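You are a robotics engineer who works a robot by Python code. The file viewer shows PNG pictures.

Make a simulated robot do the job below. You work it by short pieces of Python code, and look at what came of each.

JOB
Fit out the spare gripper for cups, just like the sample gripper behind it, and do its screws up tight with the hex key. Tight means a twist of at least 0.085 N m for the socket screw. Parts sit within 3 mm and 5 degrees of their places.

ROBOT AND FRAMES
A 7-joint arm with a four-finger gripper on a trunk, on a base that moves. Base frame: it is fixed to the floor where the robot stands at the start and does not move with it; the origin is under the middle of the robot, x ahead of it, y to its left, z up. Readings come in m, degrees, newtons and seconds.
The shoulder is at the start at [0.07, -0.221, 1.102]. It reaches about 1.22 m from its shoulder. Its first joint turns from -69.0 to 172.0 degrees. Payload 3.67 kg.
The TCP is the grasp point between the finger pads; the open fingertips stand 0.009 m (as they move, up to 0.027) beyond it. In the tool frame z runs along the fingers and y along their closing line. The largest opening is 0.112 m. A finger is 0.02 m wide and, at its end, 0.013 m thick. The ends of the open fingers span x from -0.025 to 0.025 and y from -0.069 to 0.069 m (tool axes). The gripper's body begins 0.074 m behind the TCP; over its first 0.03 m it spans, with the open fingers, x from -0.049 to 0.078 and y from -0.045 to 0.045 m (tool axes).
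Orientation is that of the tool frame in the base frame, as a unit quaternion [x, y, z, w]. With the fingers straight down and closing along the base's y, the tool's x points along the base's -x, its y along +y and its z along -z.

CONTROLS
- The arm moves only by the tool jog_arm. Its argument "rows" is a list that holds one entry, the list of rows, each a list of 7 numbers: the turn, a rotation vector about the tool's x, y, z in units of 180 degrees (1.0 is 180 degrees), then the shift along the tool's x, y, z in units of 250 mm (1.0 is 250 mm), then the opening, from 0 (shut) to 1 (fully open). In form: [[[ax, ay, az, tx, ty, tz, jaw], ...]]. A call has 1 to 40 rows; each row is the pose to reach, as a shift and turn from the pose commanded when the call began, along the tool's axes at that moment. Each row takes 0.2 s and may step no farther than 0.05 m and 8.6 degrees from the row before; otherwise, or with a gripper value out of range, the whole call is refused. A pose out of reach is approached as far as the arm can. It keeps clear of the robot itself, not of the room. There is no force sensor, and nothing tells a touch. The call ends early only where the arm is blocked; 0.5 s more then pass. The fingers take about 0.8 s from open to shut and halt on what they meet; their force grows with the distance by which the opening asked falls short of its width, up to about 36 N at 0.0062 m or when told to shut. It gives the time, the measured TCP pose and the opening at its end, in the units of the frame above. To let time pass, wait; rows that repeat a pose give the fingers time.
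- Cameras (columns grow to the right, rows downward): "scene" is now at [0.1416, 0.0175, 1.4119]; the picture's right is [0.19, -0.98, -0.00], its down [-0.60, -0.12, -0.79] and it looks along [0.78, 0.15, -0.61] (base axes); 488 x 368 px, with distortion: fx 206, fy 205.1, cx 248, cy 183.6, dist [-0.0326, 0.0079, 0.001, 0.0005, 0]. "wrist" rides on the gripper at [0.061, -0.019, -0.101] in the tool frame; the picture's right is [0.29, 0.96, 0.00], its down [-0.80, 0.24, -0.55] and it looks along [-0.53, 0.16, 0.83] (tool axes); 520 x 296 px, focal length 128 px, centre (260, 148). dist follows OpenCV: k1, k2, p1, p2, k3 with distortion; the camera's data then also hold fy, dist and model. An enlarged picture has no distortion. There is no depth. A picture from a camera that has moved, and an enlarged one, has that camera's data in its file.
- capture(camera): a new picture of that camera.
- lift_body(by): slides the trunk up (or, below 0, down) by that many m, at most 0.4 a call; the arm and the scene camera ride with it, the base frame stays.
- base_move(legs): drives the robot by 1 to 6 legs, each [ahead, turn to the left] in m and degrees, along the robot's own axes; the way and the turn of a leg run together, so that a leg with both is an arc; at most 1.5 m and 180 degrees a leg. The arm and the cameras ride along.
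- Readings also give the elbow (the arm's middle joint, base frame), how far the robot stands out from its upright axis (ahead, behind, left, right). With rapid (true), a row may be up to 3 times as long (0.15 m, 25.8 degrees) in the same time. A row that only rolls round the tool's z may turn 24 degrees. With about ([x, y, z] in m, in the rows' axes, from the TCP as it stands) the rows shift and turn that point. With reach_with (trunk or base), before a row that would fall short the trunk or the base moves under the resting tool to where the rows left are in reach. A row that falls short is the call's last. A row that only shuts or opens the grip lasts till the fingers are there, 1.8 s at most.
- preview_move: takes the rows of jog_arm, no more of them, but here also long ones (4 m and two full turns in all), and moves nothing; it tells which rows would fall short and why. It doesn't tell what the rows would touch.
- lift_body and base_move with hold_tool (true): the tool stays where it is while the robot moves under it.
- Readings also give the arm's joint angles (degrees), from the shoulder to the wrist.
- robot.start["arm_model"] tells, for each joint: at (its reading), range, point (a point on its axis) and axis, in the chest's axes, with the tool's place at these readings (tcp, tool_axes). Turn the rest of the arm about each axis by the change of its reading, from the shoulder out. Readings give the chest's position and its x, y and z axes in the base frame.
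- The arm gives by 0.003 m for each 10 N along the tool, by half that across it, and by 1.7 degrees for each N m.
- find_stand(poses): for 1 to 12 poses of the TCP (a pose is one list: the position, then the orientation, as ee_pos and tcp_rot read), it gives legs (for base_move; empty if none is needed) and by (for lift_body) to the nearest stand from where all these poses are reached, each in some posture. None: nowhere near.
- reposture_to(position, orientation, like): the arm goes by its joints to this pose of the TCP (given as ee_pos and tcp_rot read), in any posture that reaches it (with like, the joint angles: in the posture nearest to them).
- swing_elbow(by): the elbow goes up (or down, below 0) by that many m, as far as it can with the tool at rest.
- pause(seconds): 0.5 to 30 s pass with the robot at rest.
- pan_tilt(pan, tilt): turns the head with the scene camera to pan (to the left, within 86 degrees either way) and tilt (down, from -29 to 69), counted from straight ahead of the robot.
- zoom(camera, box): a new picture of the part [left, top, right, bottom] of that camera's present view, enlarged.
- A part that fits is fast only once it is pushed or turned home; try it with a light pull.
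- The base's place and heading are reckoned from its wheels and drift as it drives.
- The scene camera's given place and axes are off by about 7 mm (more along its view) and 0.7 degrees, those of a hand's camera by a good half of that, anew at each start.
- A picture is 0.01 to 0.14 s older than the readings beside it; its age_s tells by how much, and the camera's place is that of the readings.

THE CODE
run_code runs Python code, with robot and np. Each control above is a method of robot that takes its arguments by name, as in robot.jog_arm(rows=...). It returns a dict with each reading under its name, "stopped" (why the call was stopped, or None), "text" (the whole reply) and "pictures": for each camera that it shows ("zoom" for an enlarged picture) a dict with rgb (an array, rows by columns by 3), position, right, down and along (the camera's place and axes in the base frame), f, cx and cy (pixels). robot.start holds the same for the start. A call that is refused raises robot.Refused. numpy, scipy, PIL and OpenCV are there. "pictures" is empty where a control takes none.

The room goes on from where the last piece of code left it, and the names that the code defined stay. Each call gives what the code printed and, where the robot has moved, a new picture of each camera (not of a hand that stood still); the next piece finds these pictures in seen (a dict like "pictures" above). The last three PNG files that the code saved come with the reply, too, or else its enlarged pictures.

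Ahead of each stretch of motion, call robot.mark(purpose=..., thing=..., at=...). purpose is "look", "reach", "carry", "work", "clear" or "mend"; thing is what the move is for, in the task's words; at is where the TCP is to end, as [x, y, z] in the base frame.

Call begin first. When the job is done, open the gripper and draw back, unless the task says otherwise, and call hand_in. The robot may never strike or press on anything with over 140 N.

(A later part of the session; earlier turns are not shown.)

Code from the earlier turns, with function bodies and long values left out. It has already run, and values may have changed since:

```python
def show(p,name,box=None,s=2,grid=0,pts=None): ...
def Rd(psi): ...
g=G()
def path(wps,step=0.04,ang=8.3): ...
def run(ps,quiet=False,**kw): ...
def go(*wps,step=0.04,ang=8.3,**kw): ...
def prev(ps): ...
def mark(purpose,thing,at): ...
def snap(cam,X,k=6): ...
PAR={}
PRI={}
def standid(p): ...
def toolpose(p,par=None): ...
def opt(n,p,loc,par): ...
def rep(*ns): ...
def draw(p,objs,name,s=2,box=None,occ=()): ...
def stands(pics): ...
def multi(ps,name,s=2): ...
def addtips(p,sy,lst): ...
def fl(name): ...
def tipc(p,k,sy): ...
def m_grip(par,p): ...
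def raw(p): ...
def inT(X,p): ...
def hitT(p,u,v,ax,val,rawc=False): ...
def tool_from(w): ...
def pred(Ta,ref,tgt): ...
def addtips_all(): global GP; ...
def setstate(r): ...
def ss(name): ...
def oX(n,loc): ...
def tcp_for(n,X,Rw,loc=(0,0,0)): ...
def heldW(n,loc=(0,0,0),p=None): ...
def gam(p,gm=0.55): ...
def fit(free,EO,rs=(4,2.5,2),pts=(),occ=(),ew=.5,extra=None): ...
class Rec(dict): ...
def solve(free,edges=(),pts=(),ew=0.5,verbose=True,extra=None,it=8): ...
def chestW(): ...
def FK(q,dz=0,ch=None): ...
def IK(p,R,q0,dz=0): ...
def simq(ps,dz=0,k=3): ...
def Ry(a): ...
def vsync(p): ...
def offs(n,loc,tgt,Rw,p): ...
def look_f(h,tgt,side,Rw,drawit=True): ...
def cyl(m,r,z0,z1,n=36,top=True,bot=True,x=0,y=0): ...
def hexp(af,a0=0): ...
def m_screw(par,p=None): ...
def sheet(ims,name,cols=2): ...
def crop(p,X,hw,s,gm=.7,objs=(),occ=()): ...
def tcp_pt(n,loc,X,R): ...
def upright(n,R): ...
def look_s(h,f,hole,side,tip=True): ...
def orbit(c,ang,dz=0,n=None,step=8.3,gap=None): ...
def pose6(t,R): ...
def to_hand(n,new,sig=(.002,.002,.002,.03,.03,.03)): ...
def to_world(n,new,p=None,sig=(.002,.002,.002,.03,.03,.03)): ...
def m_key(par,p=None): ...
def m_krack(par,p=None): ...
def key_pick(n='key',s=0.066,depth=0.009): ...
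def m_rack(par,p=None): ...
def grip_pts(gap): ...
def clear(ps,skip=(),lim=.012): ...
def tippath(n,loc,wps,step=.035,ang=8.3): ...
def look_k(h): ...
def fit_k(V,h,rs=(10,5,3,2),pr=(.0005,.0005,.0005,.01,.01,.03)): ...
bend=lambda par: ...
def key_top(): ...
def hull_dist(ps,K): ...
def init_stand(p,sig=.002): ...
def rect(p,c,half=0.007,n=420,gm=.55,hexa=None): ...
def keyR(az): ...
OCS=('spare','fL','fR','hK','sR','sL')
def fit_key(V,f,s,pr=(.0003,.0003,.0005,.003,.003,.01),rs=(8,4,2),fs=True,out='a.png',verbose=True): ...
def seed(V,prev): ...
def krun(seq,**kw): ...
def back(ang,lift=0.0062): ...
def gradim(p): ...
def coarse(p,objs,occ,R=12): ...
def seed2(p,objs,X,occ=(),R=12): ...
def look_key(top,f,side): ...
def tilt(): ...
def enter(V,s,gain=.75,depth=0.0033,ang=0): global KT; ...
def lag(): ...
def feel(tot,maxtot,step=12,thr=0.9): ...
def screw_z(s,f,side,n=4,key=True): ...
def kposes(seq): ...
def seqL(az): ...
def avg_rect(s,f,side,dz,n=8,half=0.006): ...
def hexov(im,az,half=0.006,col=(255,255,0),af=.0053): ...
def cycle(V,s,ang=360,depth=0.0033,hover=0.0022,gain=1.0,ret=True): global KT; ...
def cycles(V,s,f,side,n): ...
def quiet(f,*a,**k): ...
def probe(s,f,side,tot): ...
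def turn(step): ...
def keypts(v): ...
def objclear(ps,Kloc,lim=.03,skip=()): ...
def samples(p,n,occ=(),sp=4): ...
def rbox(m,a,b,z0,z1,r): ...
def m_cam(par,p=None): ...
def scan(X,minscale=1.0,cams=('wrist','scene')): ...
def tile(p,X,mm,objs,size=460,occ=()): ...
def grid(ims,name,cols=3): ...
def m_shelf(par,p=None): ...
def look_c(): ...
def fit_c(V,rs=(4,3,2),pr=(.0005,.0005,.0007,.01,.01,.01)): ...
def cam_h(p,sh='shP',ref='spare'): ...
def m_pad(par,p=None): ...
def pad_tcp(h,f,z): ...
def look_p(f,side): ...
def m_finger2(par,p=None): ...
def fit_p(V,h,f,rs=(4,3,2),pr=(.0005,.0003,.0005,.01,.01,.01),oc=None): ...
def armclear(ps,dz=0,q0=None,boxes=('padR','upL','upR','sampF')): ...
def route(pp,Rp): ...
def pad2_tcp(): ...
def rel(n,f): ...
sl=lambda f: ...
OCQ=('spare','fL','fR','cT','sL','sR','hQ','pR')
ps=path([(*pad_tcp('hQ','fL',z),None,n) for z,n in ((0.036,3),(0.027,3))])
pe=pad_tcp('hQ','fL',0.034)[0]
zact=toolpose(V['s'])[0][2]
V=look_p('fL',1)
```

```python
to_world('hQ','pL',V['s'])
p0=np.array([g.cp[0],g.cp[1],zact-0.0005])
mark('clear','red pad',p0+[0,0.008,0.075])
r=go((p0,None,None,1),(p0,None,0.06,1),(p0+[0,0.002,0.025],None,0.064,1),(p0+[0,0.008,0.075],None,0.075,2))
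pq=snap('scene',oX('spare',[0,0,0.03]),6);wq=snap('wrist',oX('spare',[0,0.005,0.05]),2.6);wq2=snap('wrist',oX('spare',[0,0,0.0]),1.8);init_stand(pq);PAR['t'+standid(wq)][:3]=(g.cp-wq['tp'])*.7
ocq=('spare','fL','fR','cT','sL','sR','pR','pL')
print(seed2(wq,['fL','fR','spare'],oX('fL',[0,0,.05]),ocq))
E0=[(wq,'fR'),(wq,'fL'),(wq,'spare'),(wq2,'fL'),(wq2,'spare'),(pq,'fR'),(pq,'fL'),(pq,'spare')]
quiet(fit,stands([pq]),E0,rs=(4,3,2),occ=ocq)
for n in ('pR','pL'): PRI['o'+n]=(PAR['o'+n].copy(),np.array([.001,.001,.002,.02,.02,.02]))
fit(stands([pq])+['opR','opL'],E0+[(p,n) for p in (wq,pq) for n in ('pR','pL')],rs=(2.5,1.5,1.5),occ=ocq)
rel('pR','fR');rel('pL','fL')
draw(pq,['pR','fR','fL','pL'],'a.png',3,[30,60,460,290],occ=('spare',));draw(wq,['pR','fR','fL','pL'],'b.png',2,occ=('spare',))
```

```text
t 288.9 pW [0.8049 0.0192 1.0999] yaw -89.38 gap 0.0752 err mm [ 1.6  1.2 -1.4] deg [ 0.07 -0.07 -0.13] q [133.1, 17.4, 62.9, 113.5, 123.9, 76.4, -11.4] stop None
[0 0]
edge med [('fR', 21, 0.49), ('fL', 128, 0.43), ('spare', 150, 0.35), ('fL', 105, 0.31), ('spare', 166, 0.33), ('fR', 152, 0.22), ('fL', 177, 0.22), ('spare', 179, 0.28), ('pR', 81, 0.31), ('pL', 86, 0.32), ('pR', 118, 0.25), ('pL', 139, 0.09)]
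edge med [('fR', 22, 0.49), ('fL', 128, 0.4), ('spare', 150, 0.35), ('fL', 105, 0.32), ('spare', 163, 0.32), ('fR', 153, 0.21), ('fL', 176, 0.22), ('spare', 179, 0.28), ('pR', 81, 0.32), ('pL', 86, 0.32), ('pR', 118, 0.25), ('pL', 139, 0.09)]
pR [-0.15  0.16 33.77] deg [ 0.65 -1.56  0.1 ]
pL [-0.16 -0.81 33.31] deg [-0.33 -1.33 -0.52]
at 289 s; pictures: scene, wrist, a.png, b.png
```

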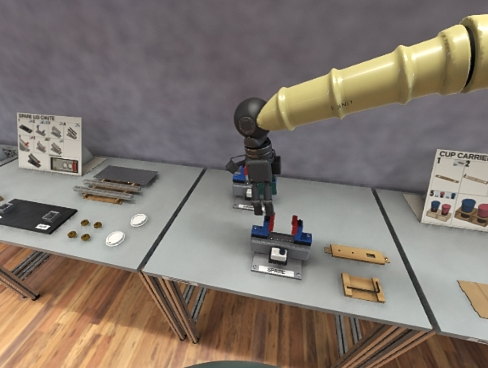

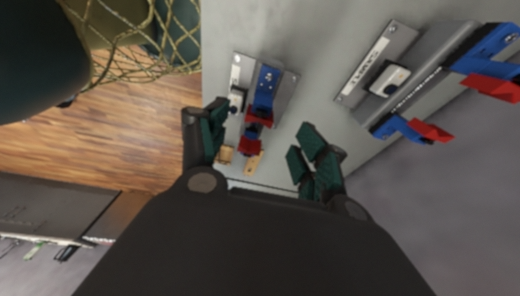

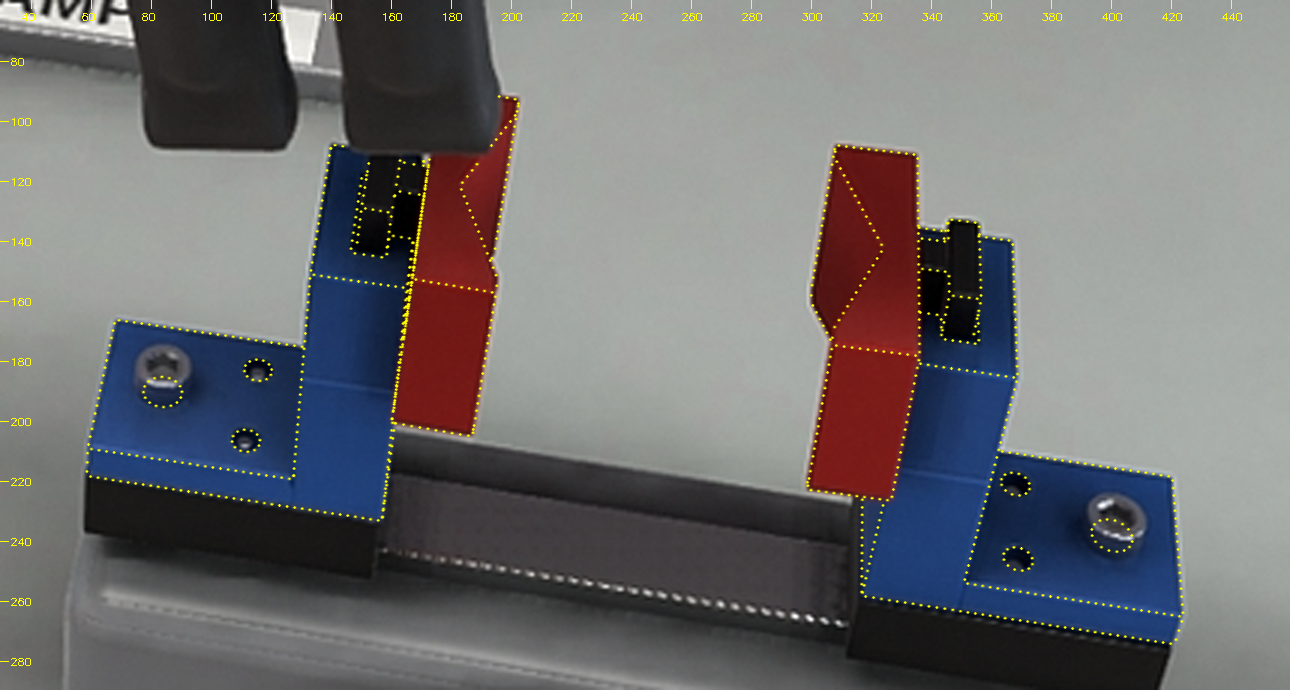

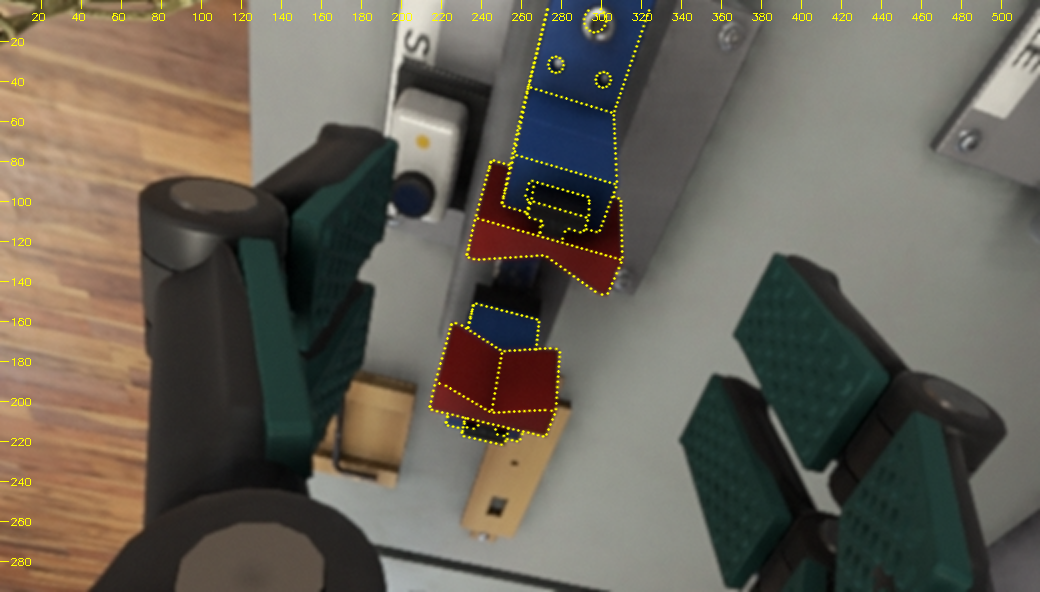

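```python
vsync(pq)
pf=np.array([0.69,-0.17,1.17])
ps=path([(g.cp+[-0.02,-0.02,0.035],None,0.09),(pf,Rd(-89),0.112)]);clear(ps,lim=.04,skip=('pad1','pad2'));prev(ps)
mark('clear','spare gripper',pf);r=run(ps)
F1=snap('scene',oX('spare',[-0.015,0,-0.012]),5);F2=snap('scene',oX('sample',[-0.015,0,-0.012]),6);F3=snap('scene',np.array([0.79,-0.31,0.86]),4)
show(F1,'a.png',[40,0,460,368],3,40);show(F2,'b.png',[70,30,430,340],3,40);show(F3,'c.png',None,2,40)
OCS_=OCS;OCS=('spare','fL','fR','sR','sL','pL','pR')
quiet(screw_z,'sR','fR',-1,n=3);quiet(screw_z,'sL','fL',1,n=3)
for s,f in (('sR','fR'),('sL','fL'),('ssmR','smR'),('ssmL','smL')): print(s,round((PAR['o'+s][2]-PAR['o'+f][2])*1e3,2))
```

```text
clearance {}
every row is in reach
t 291.5 pW [ 0.6921 -0.1731  1.1697] yaw -88.71 gap 0.112 err mm [ 2.1 -3.1 -0.3] deg [0.17 0.   0.29] q [145.0, 49.1, 63.5, 134.2, 126.9, 80.5, -17.3] stop None
sR 12.71
sL 13.29
ssmR 13.3
ssmL 13.02
at 292 s; pictures: scene, wrist, a.png, b.png, c.png
```

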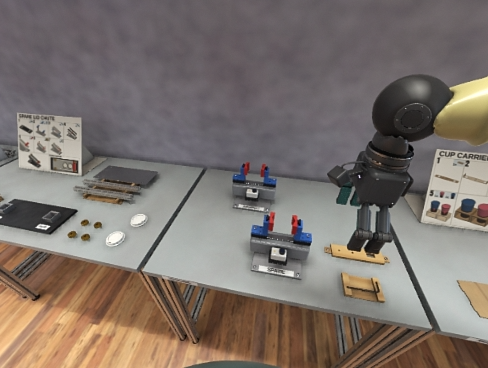

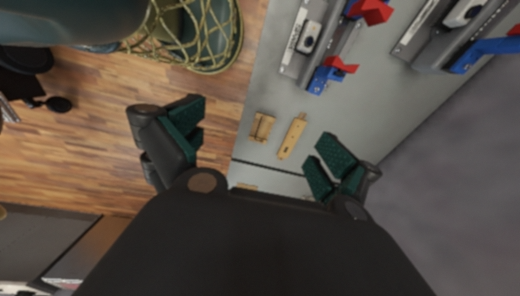

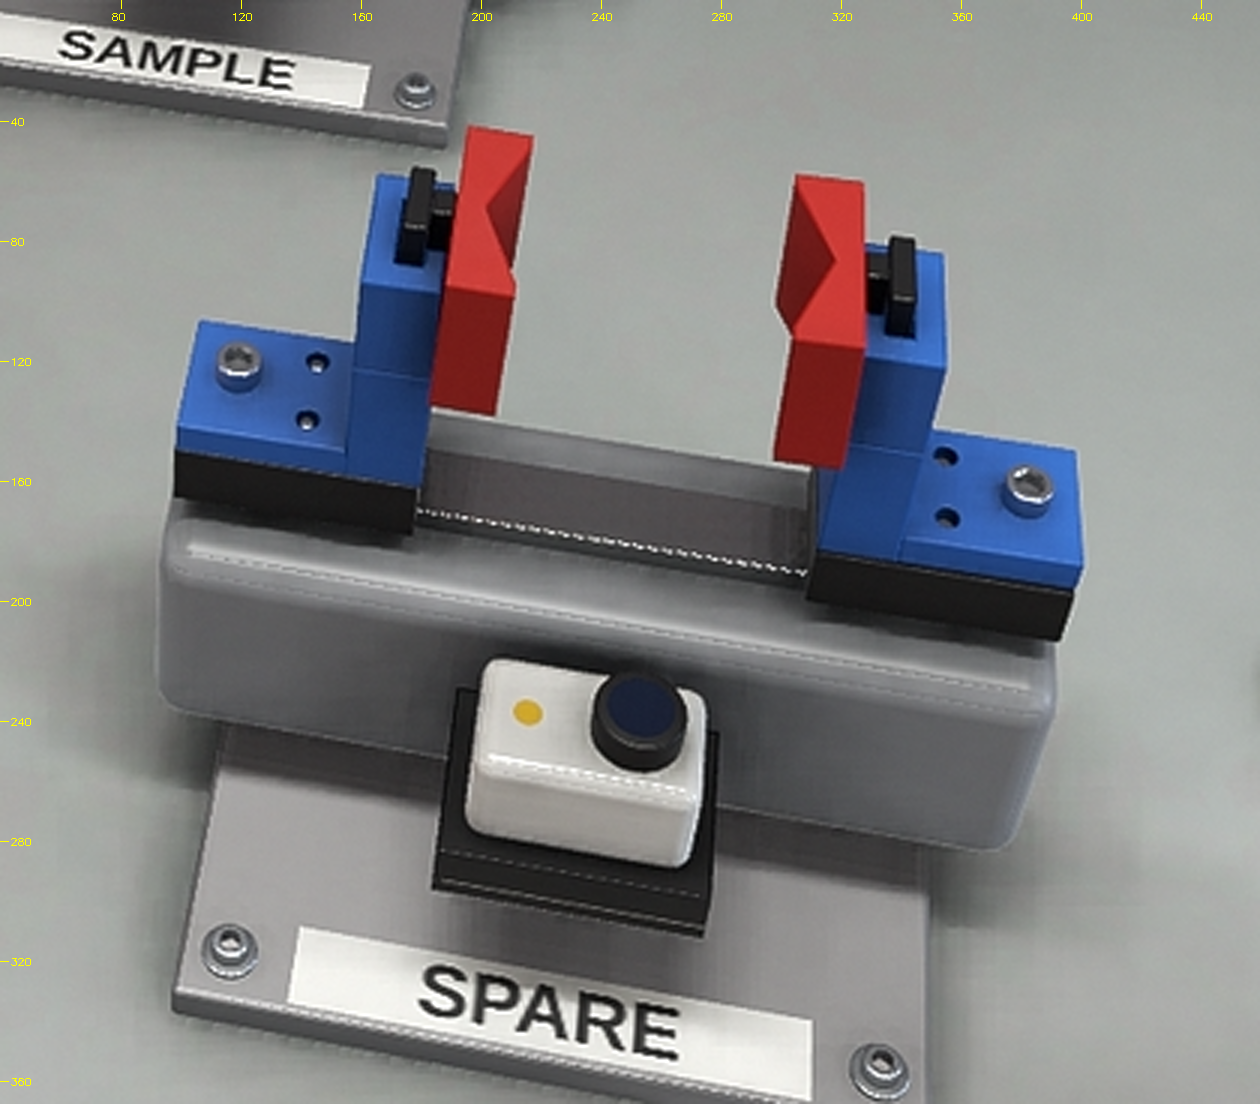

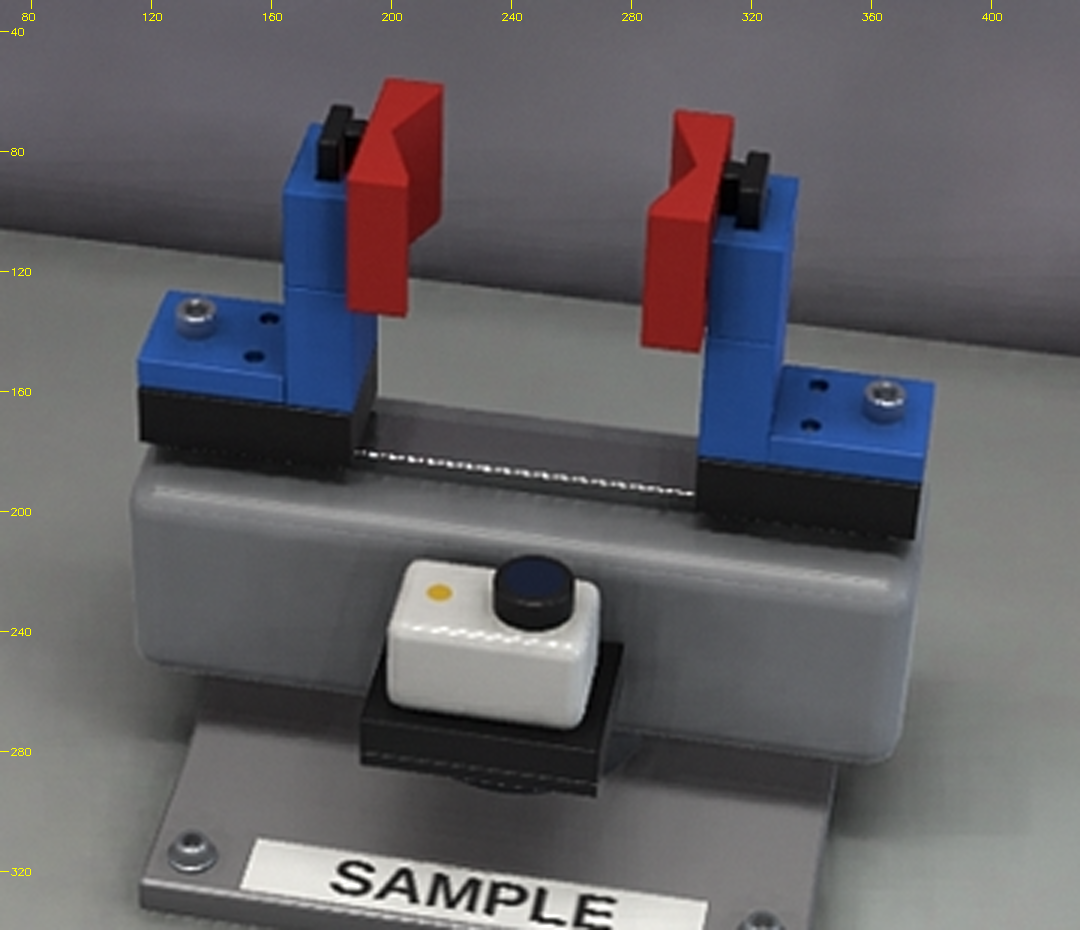

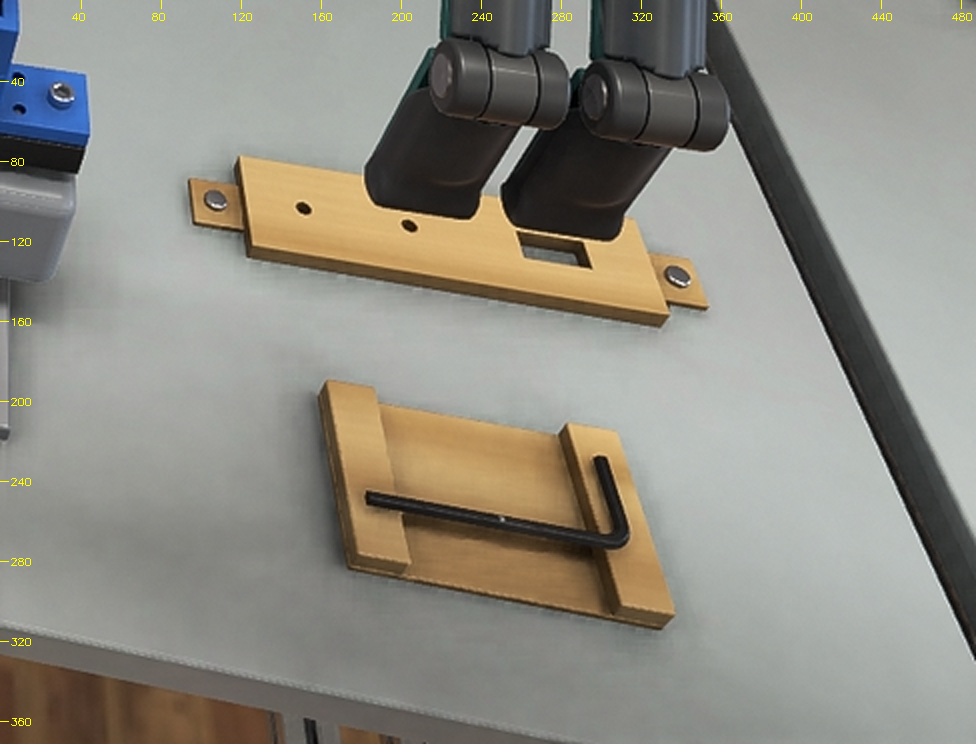

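```python
a=avg_rect('sR','fR',-1,-0.0036);b=avg_rect('sL','fL',1,-0.0036)
sheet([a,hexov(a,2),b,hexov(b,9)],'a.png')
```

```text
at 292 s; pictures: a.png
```

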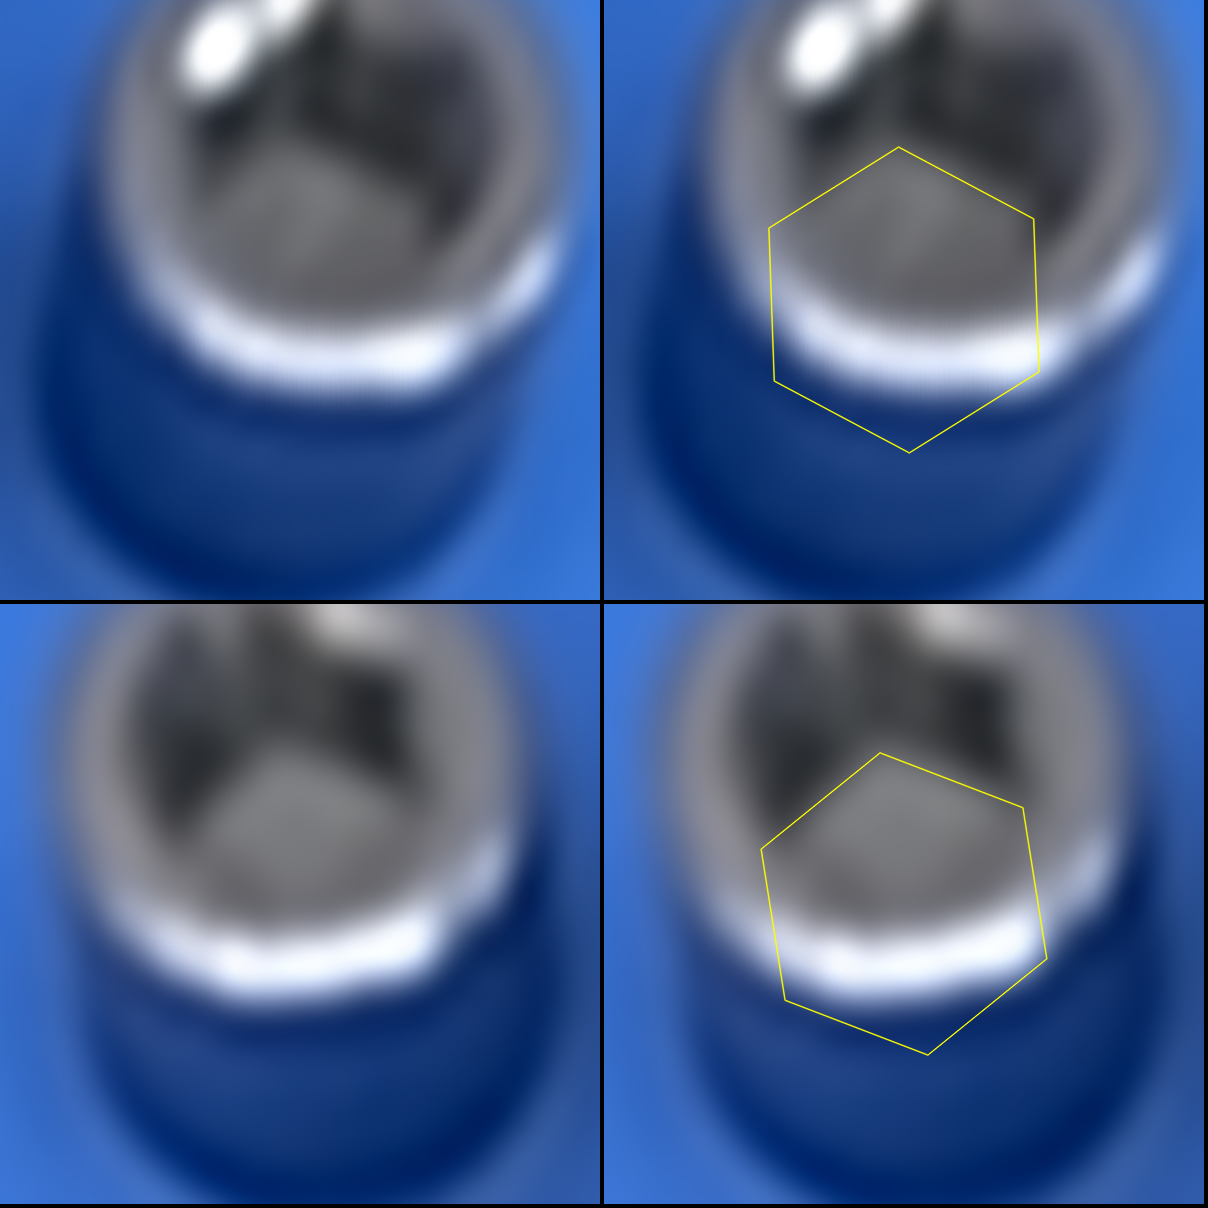

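Request:
hand_in()

```text
Handed in.
```

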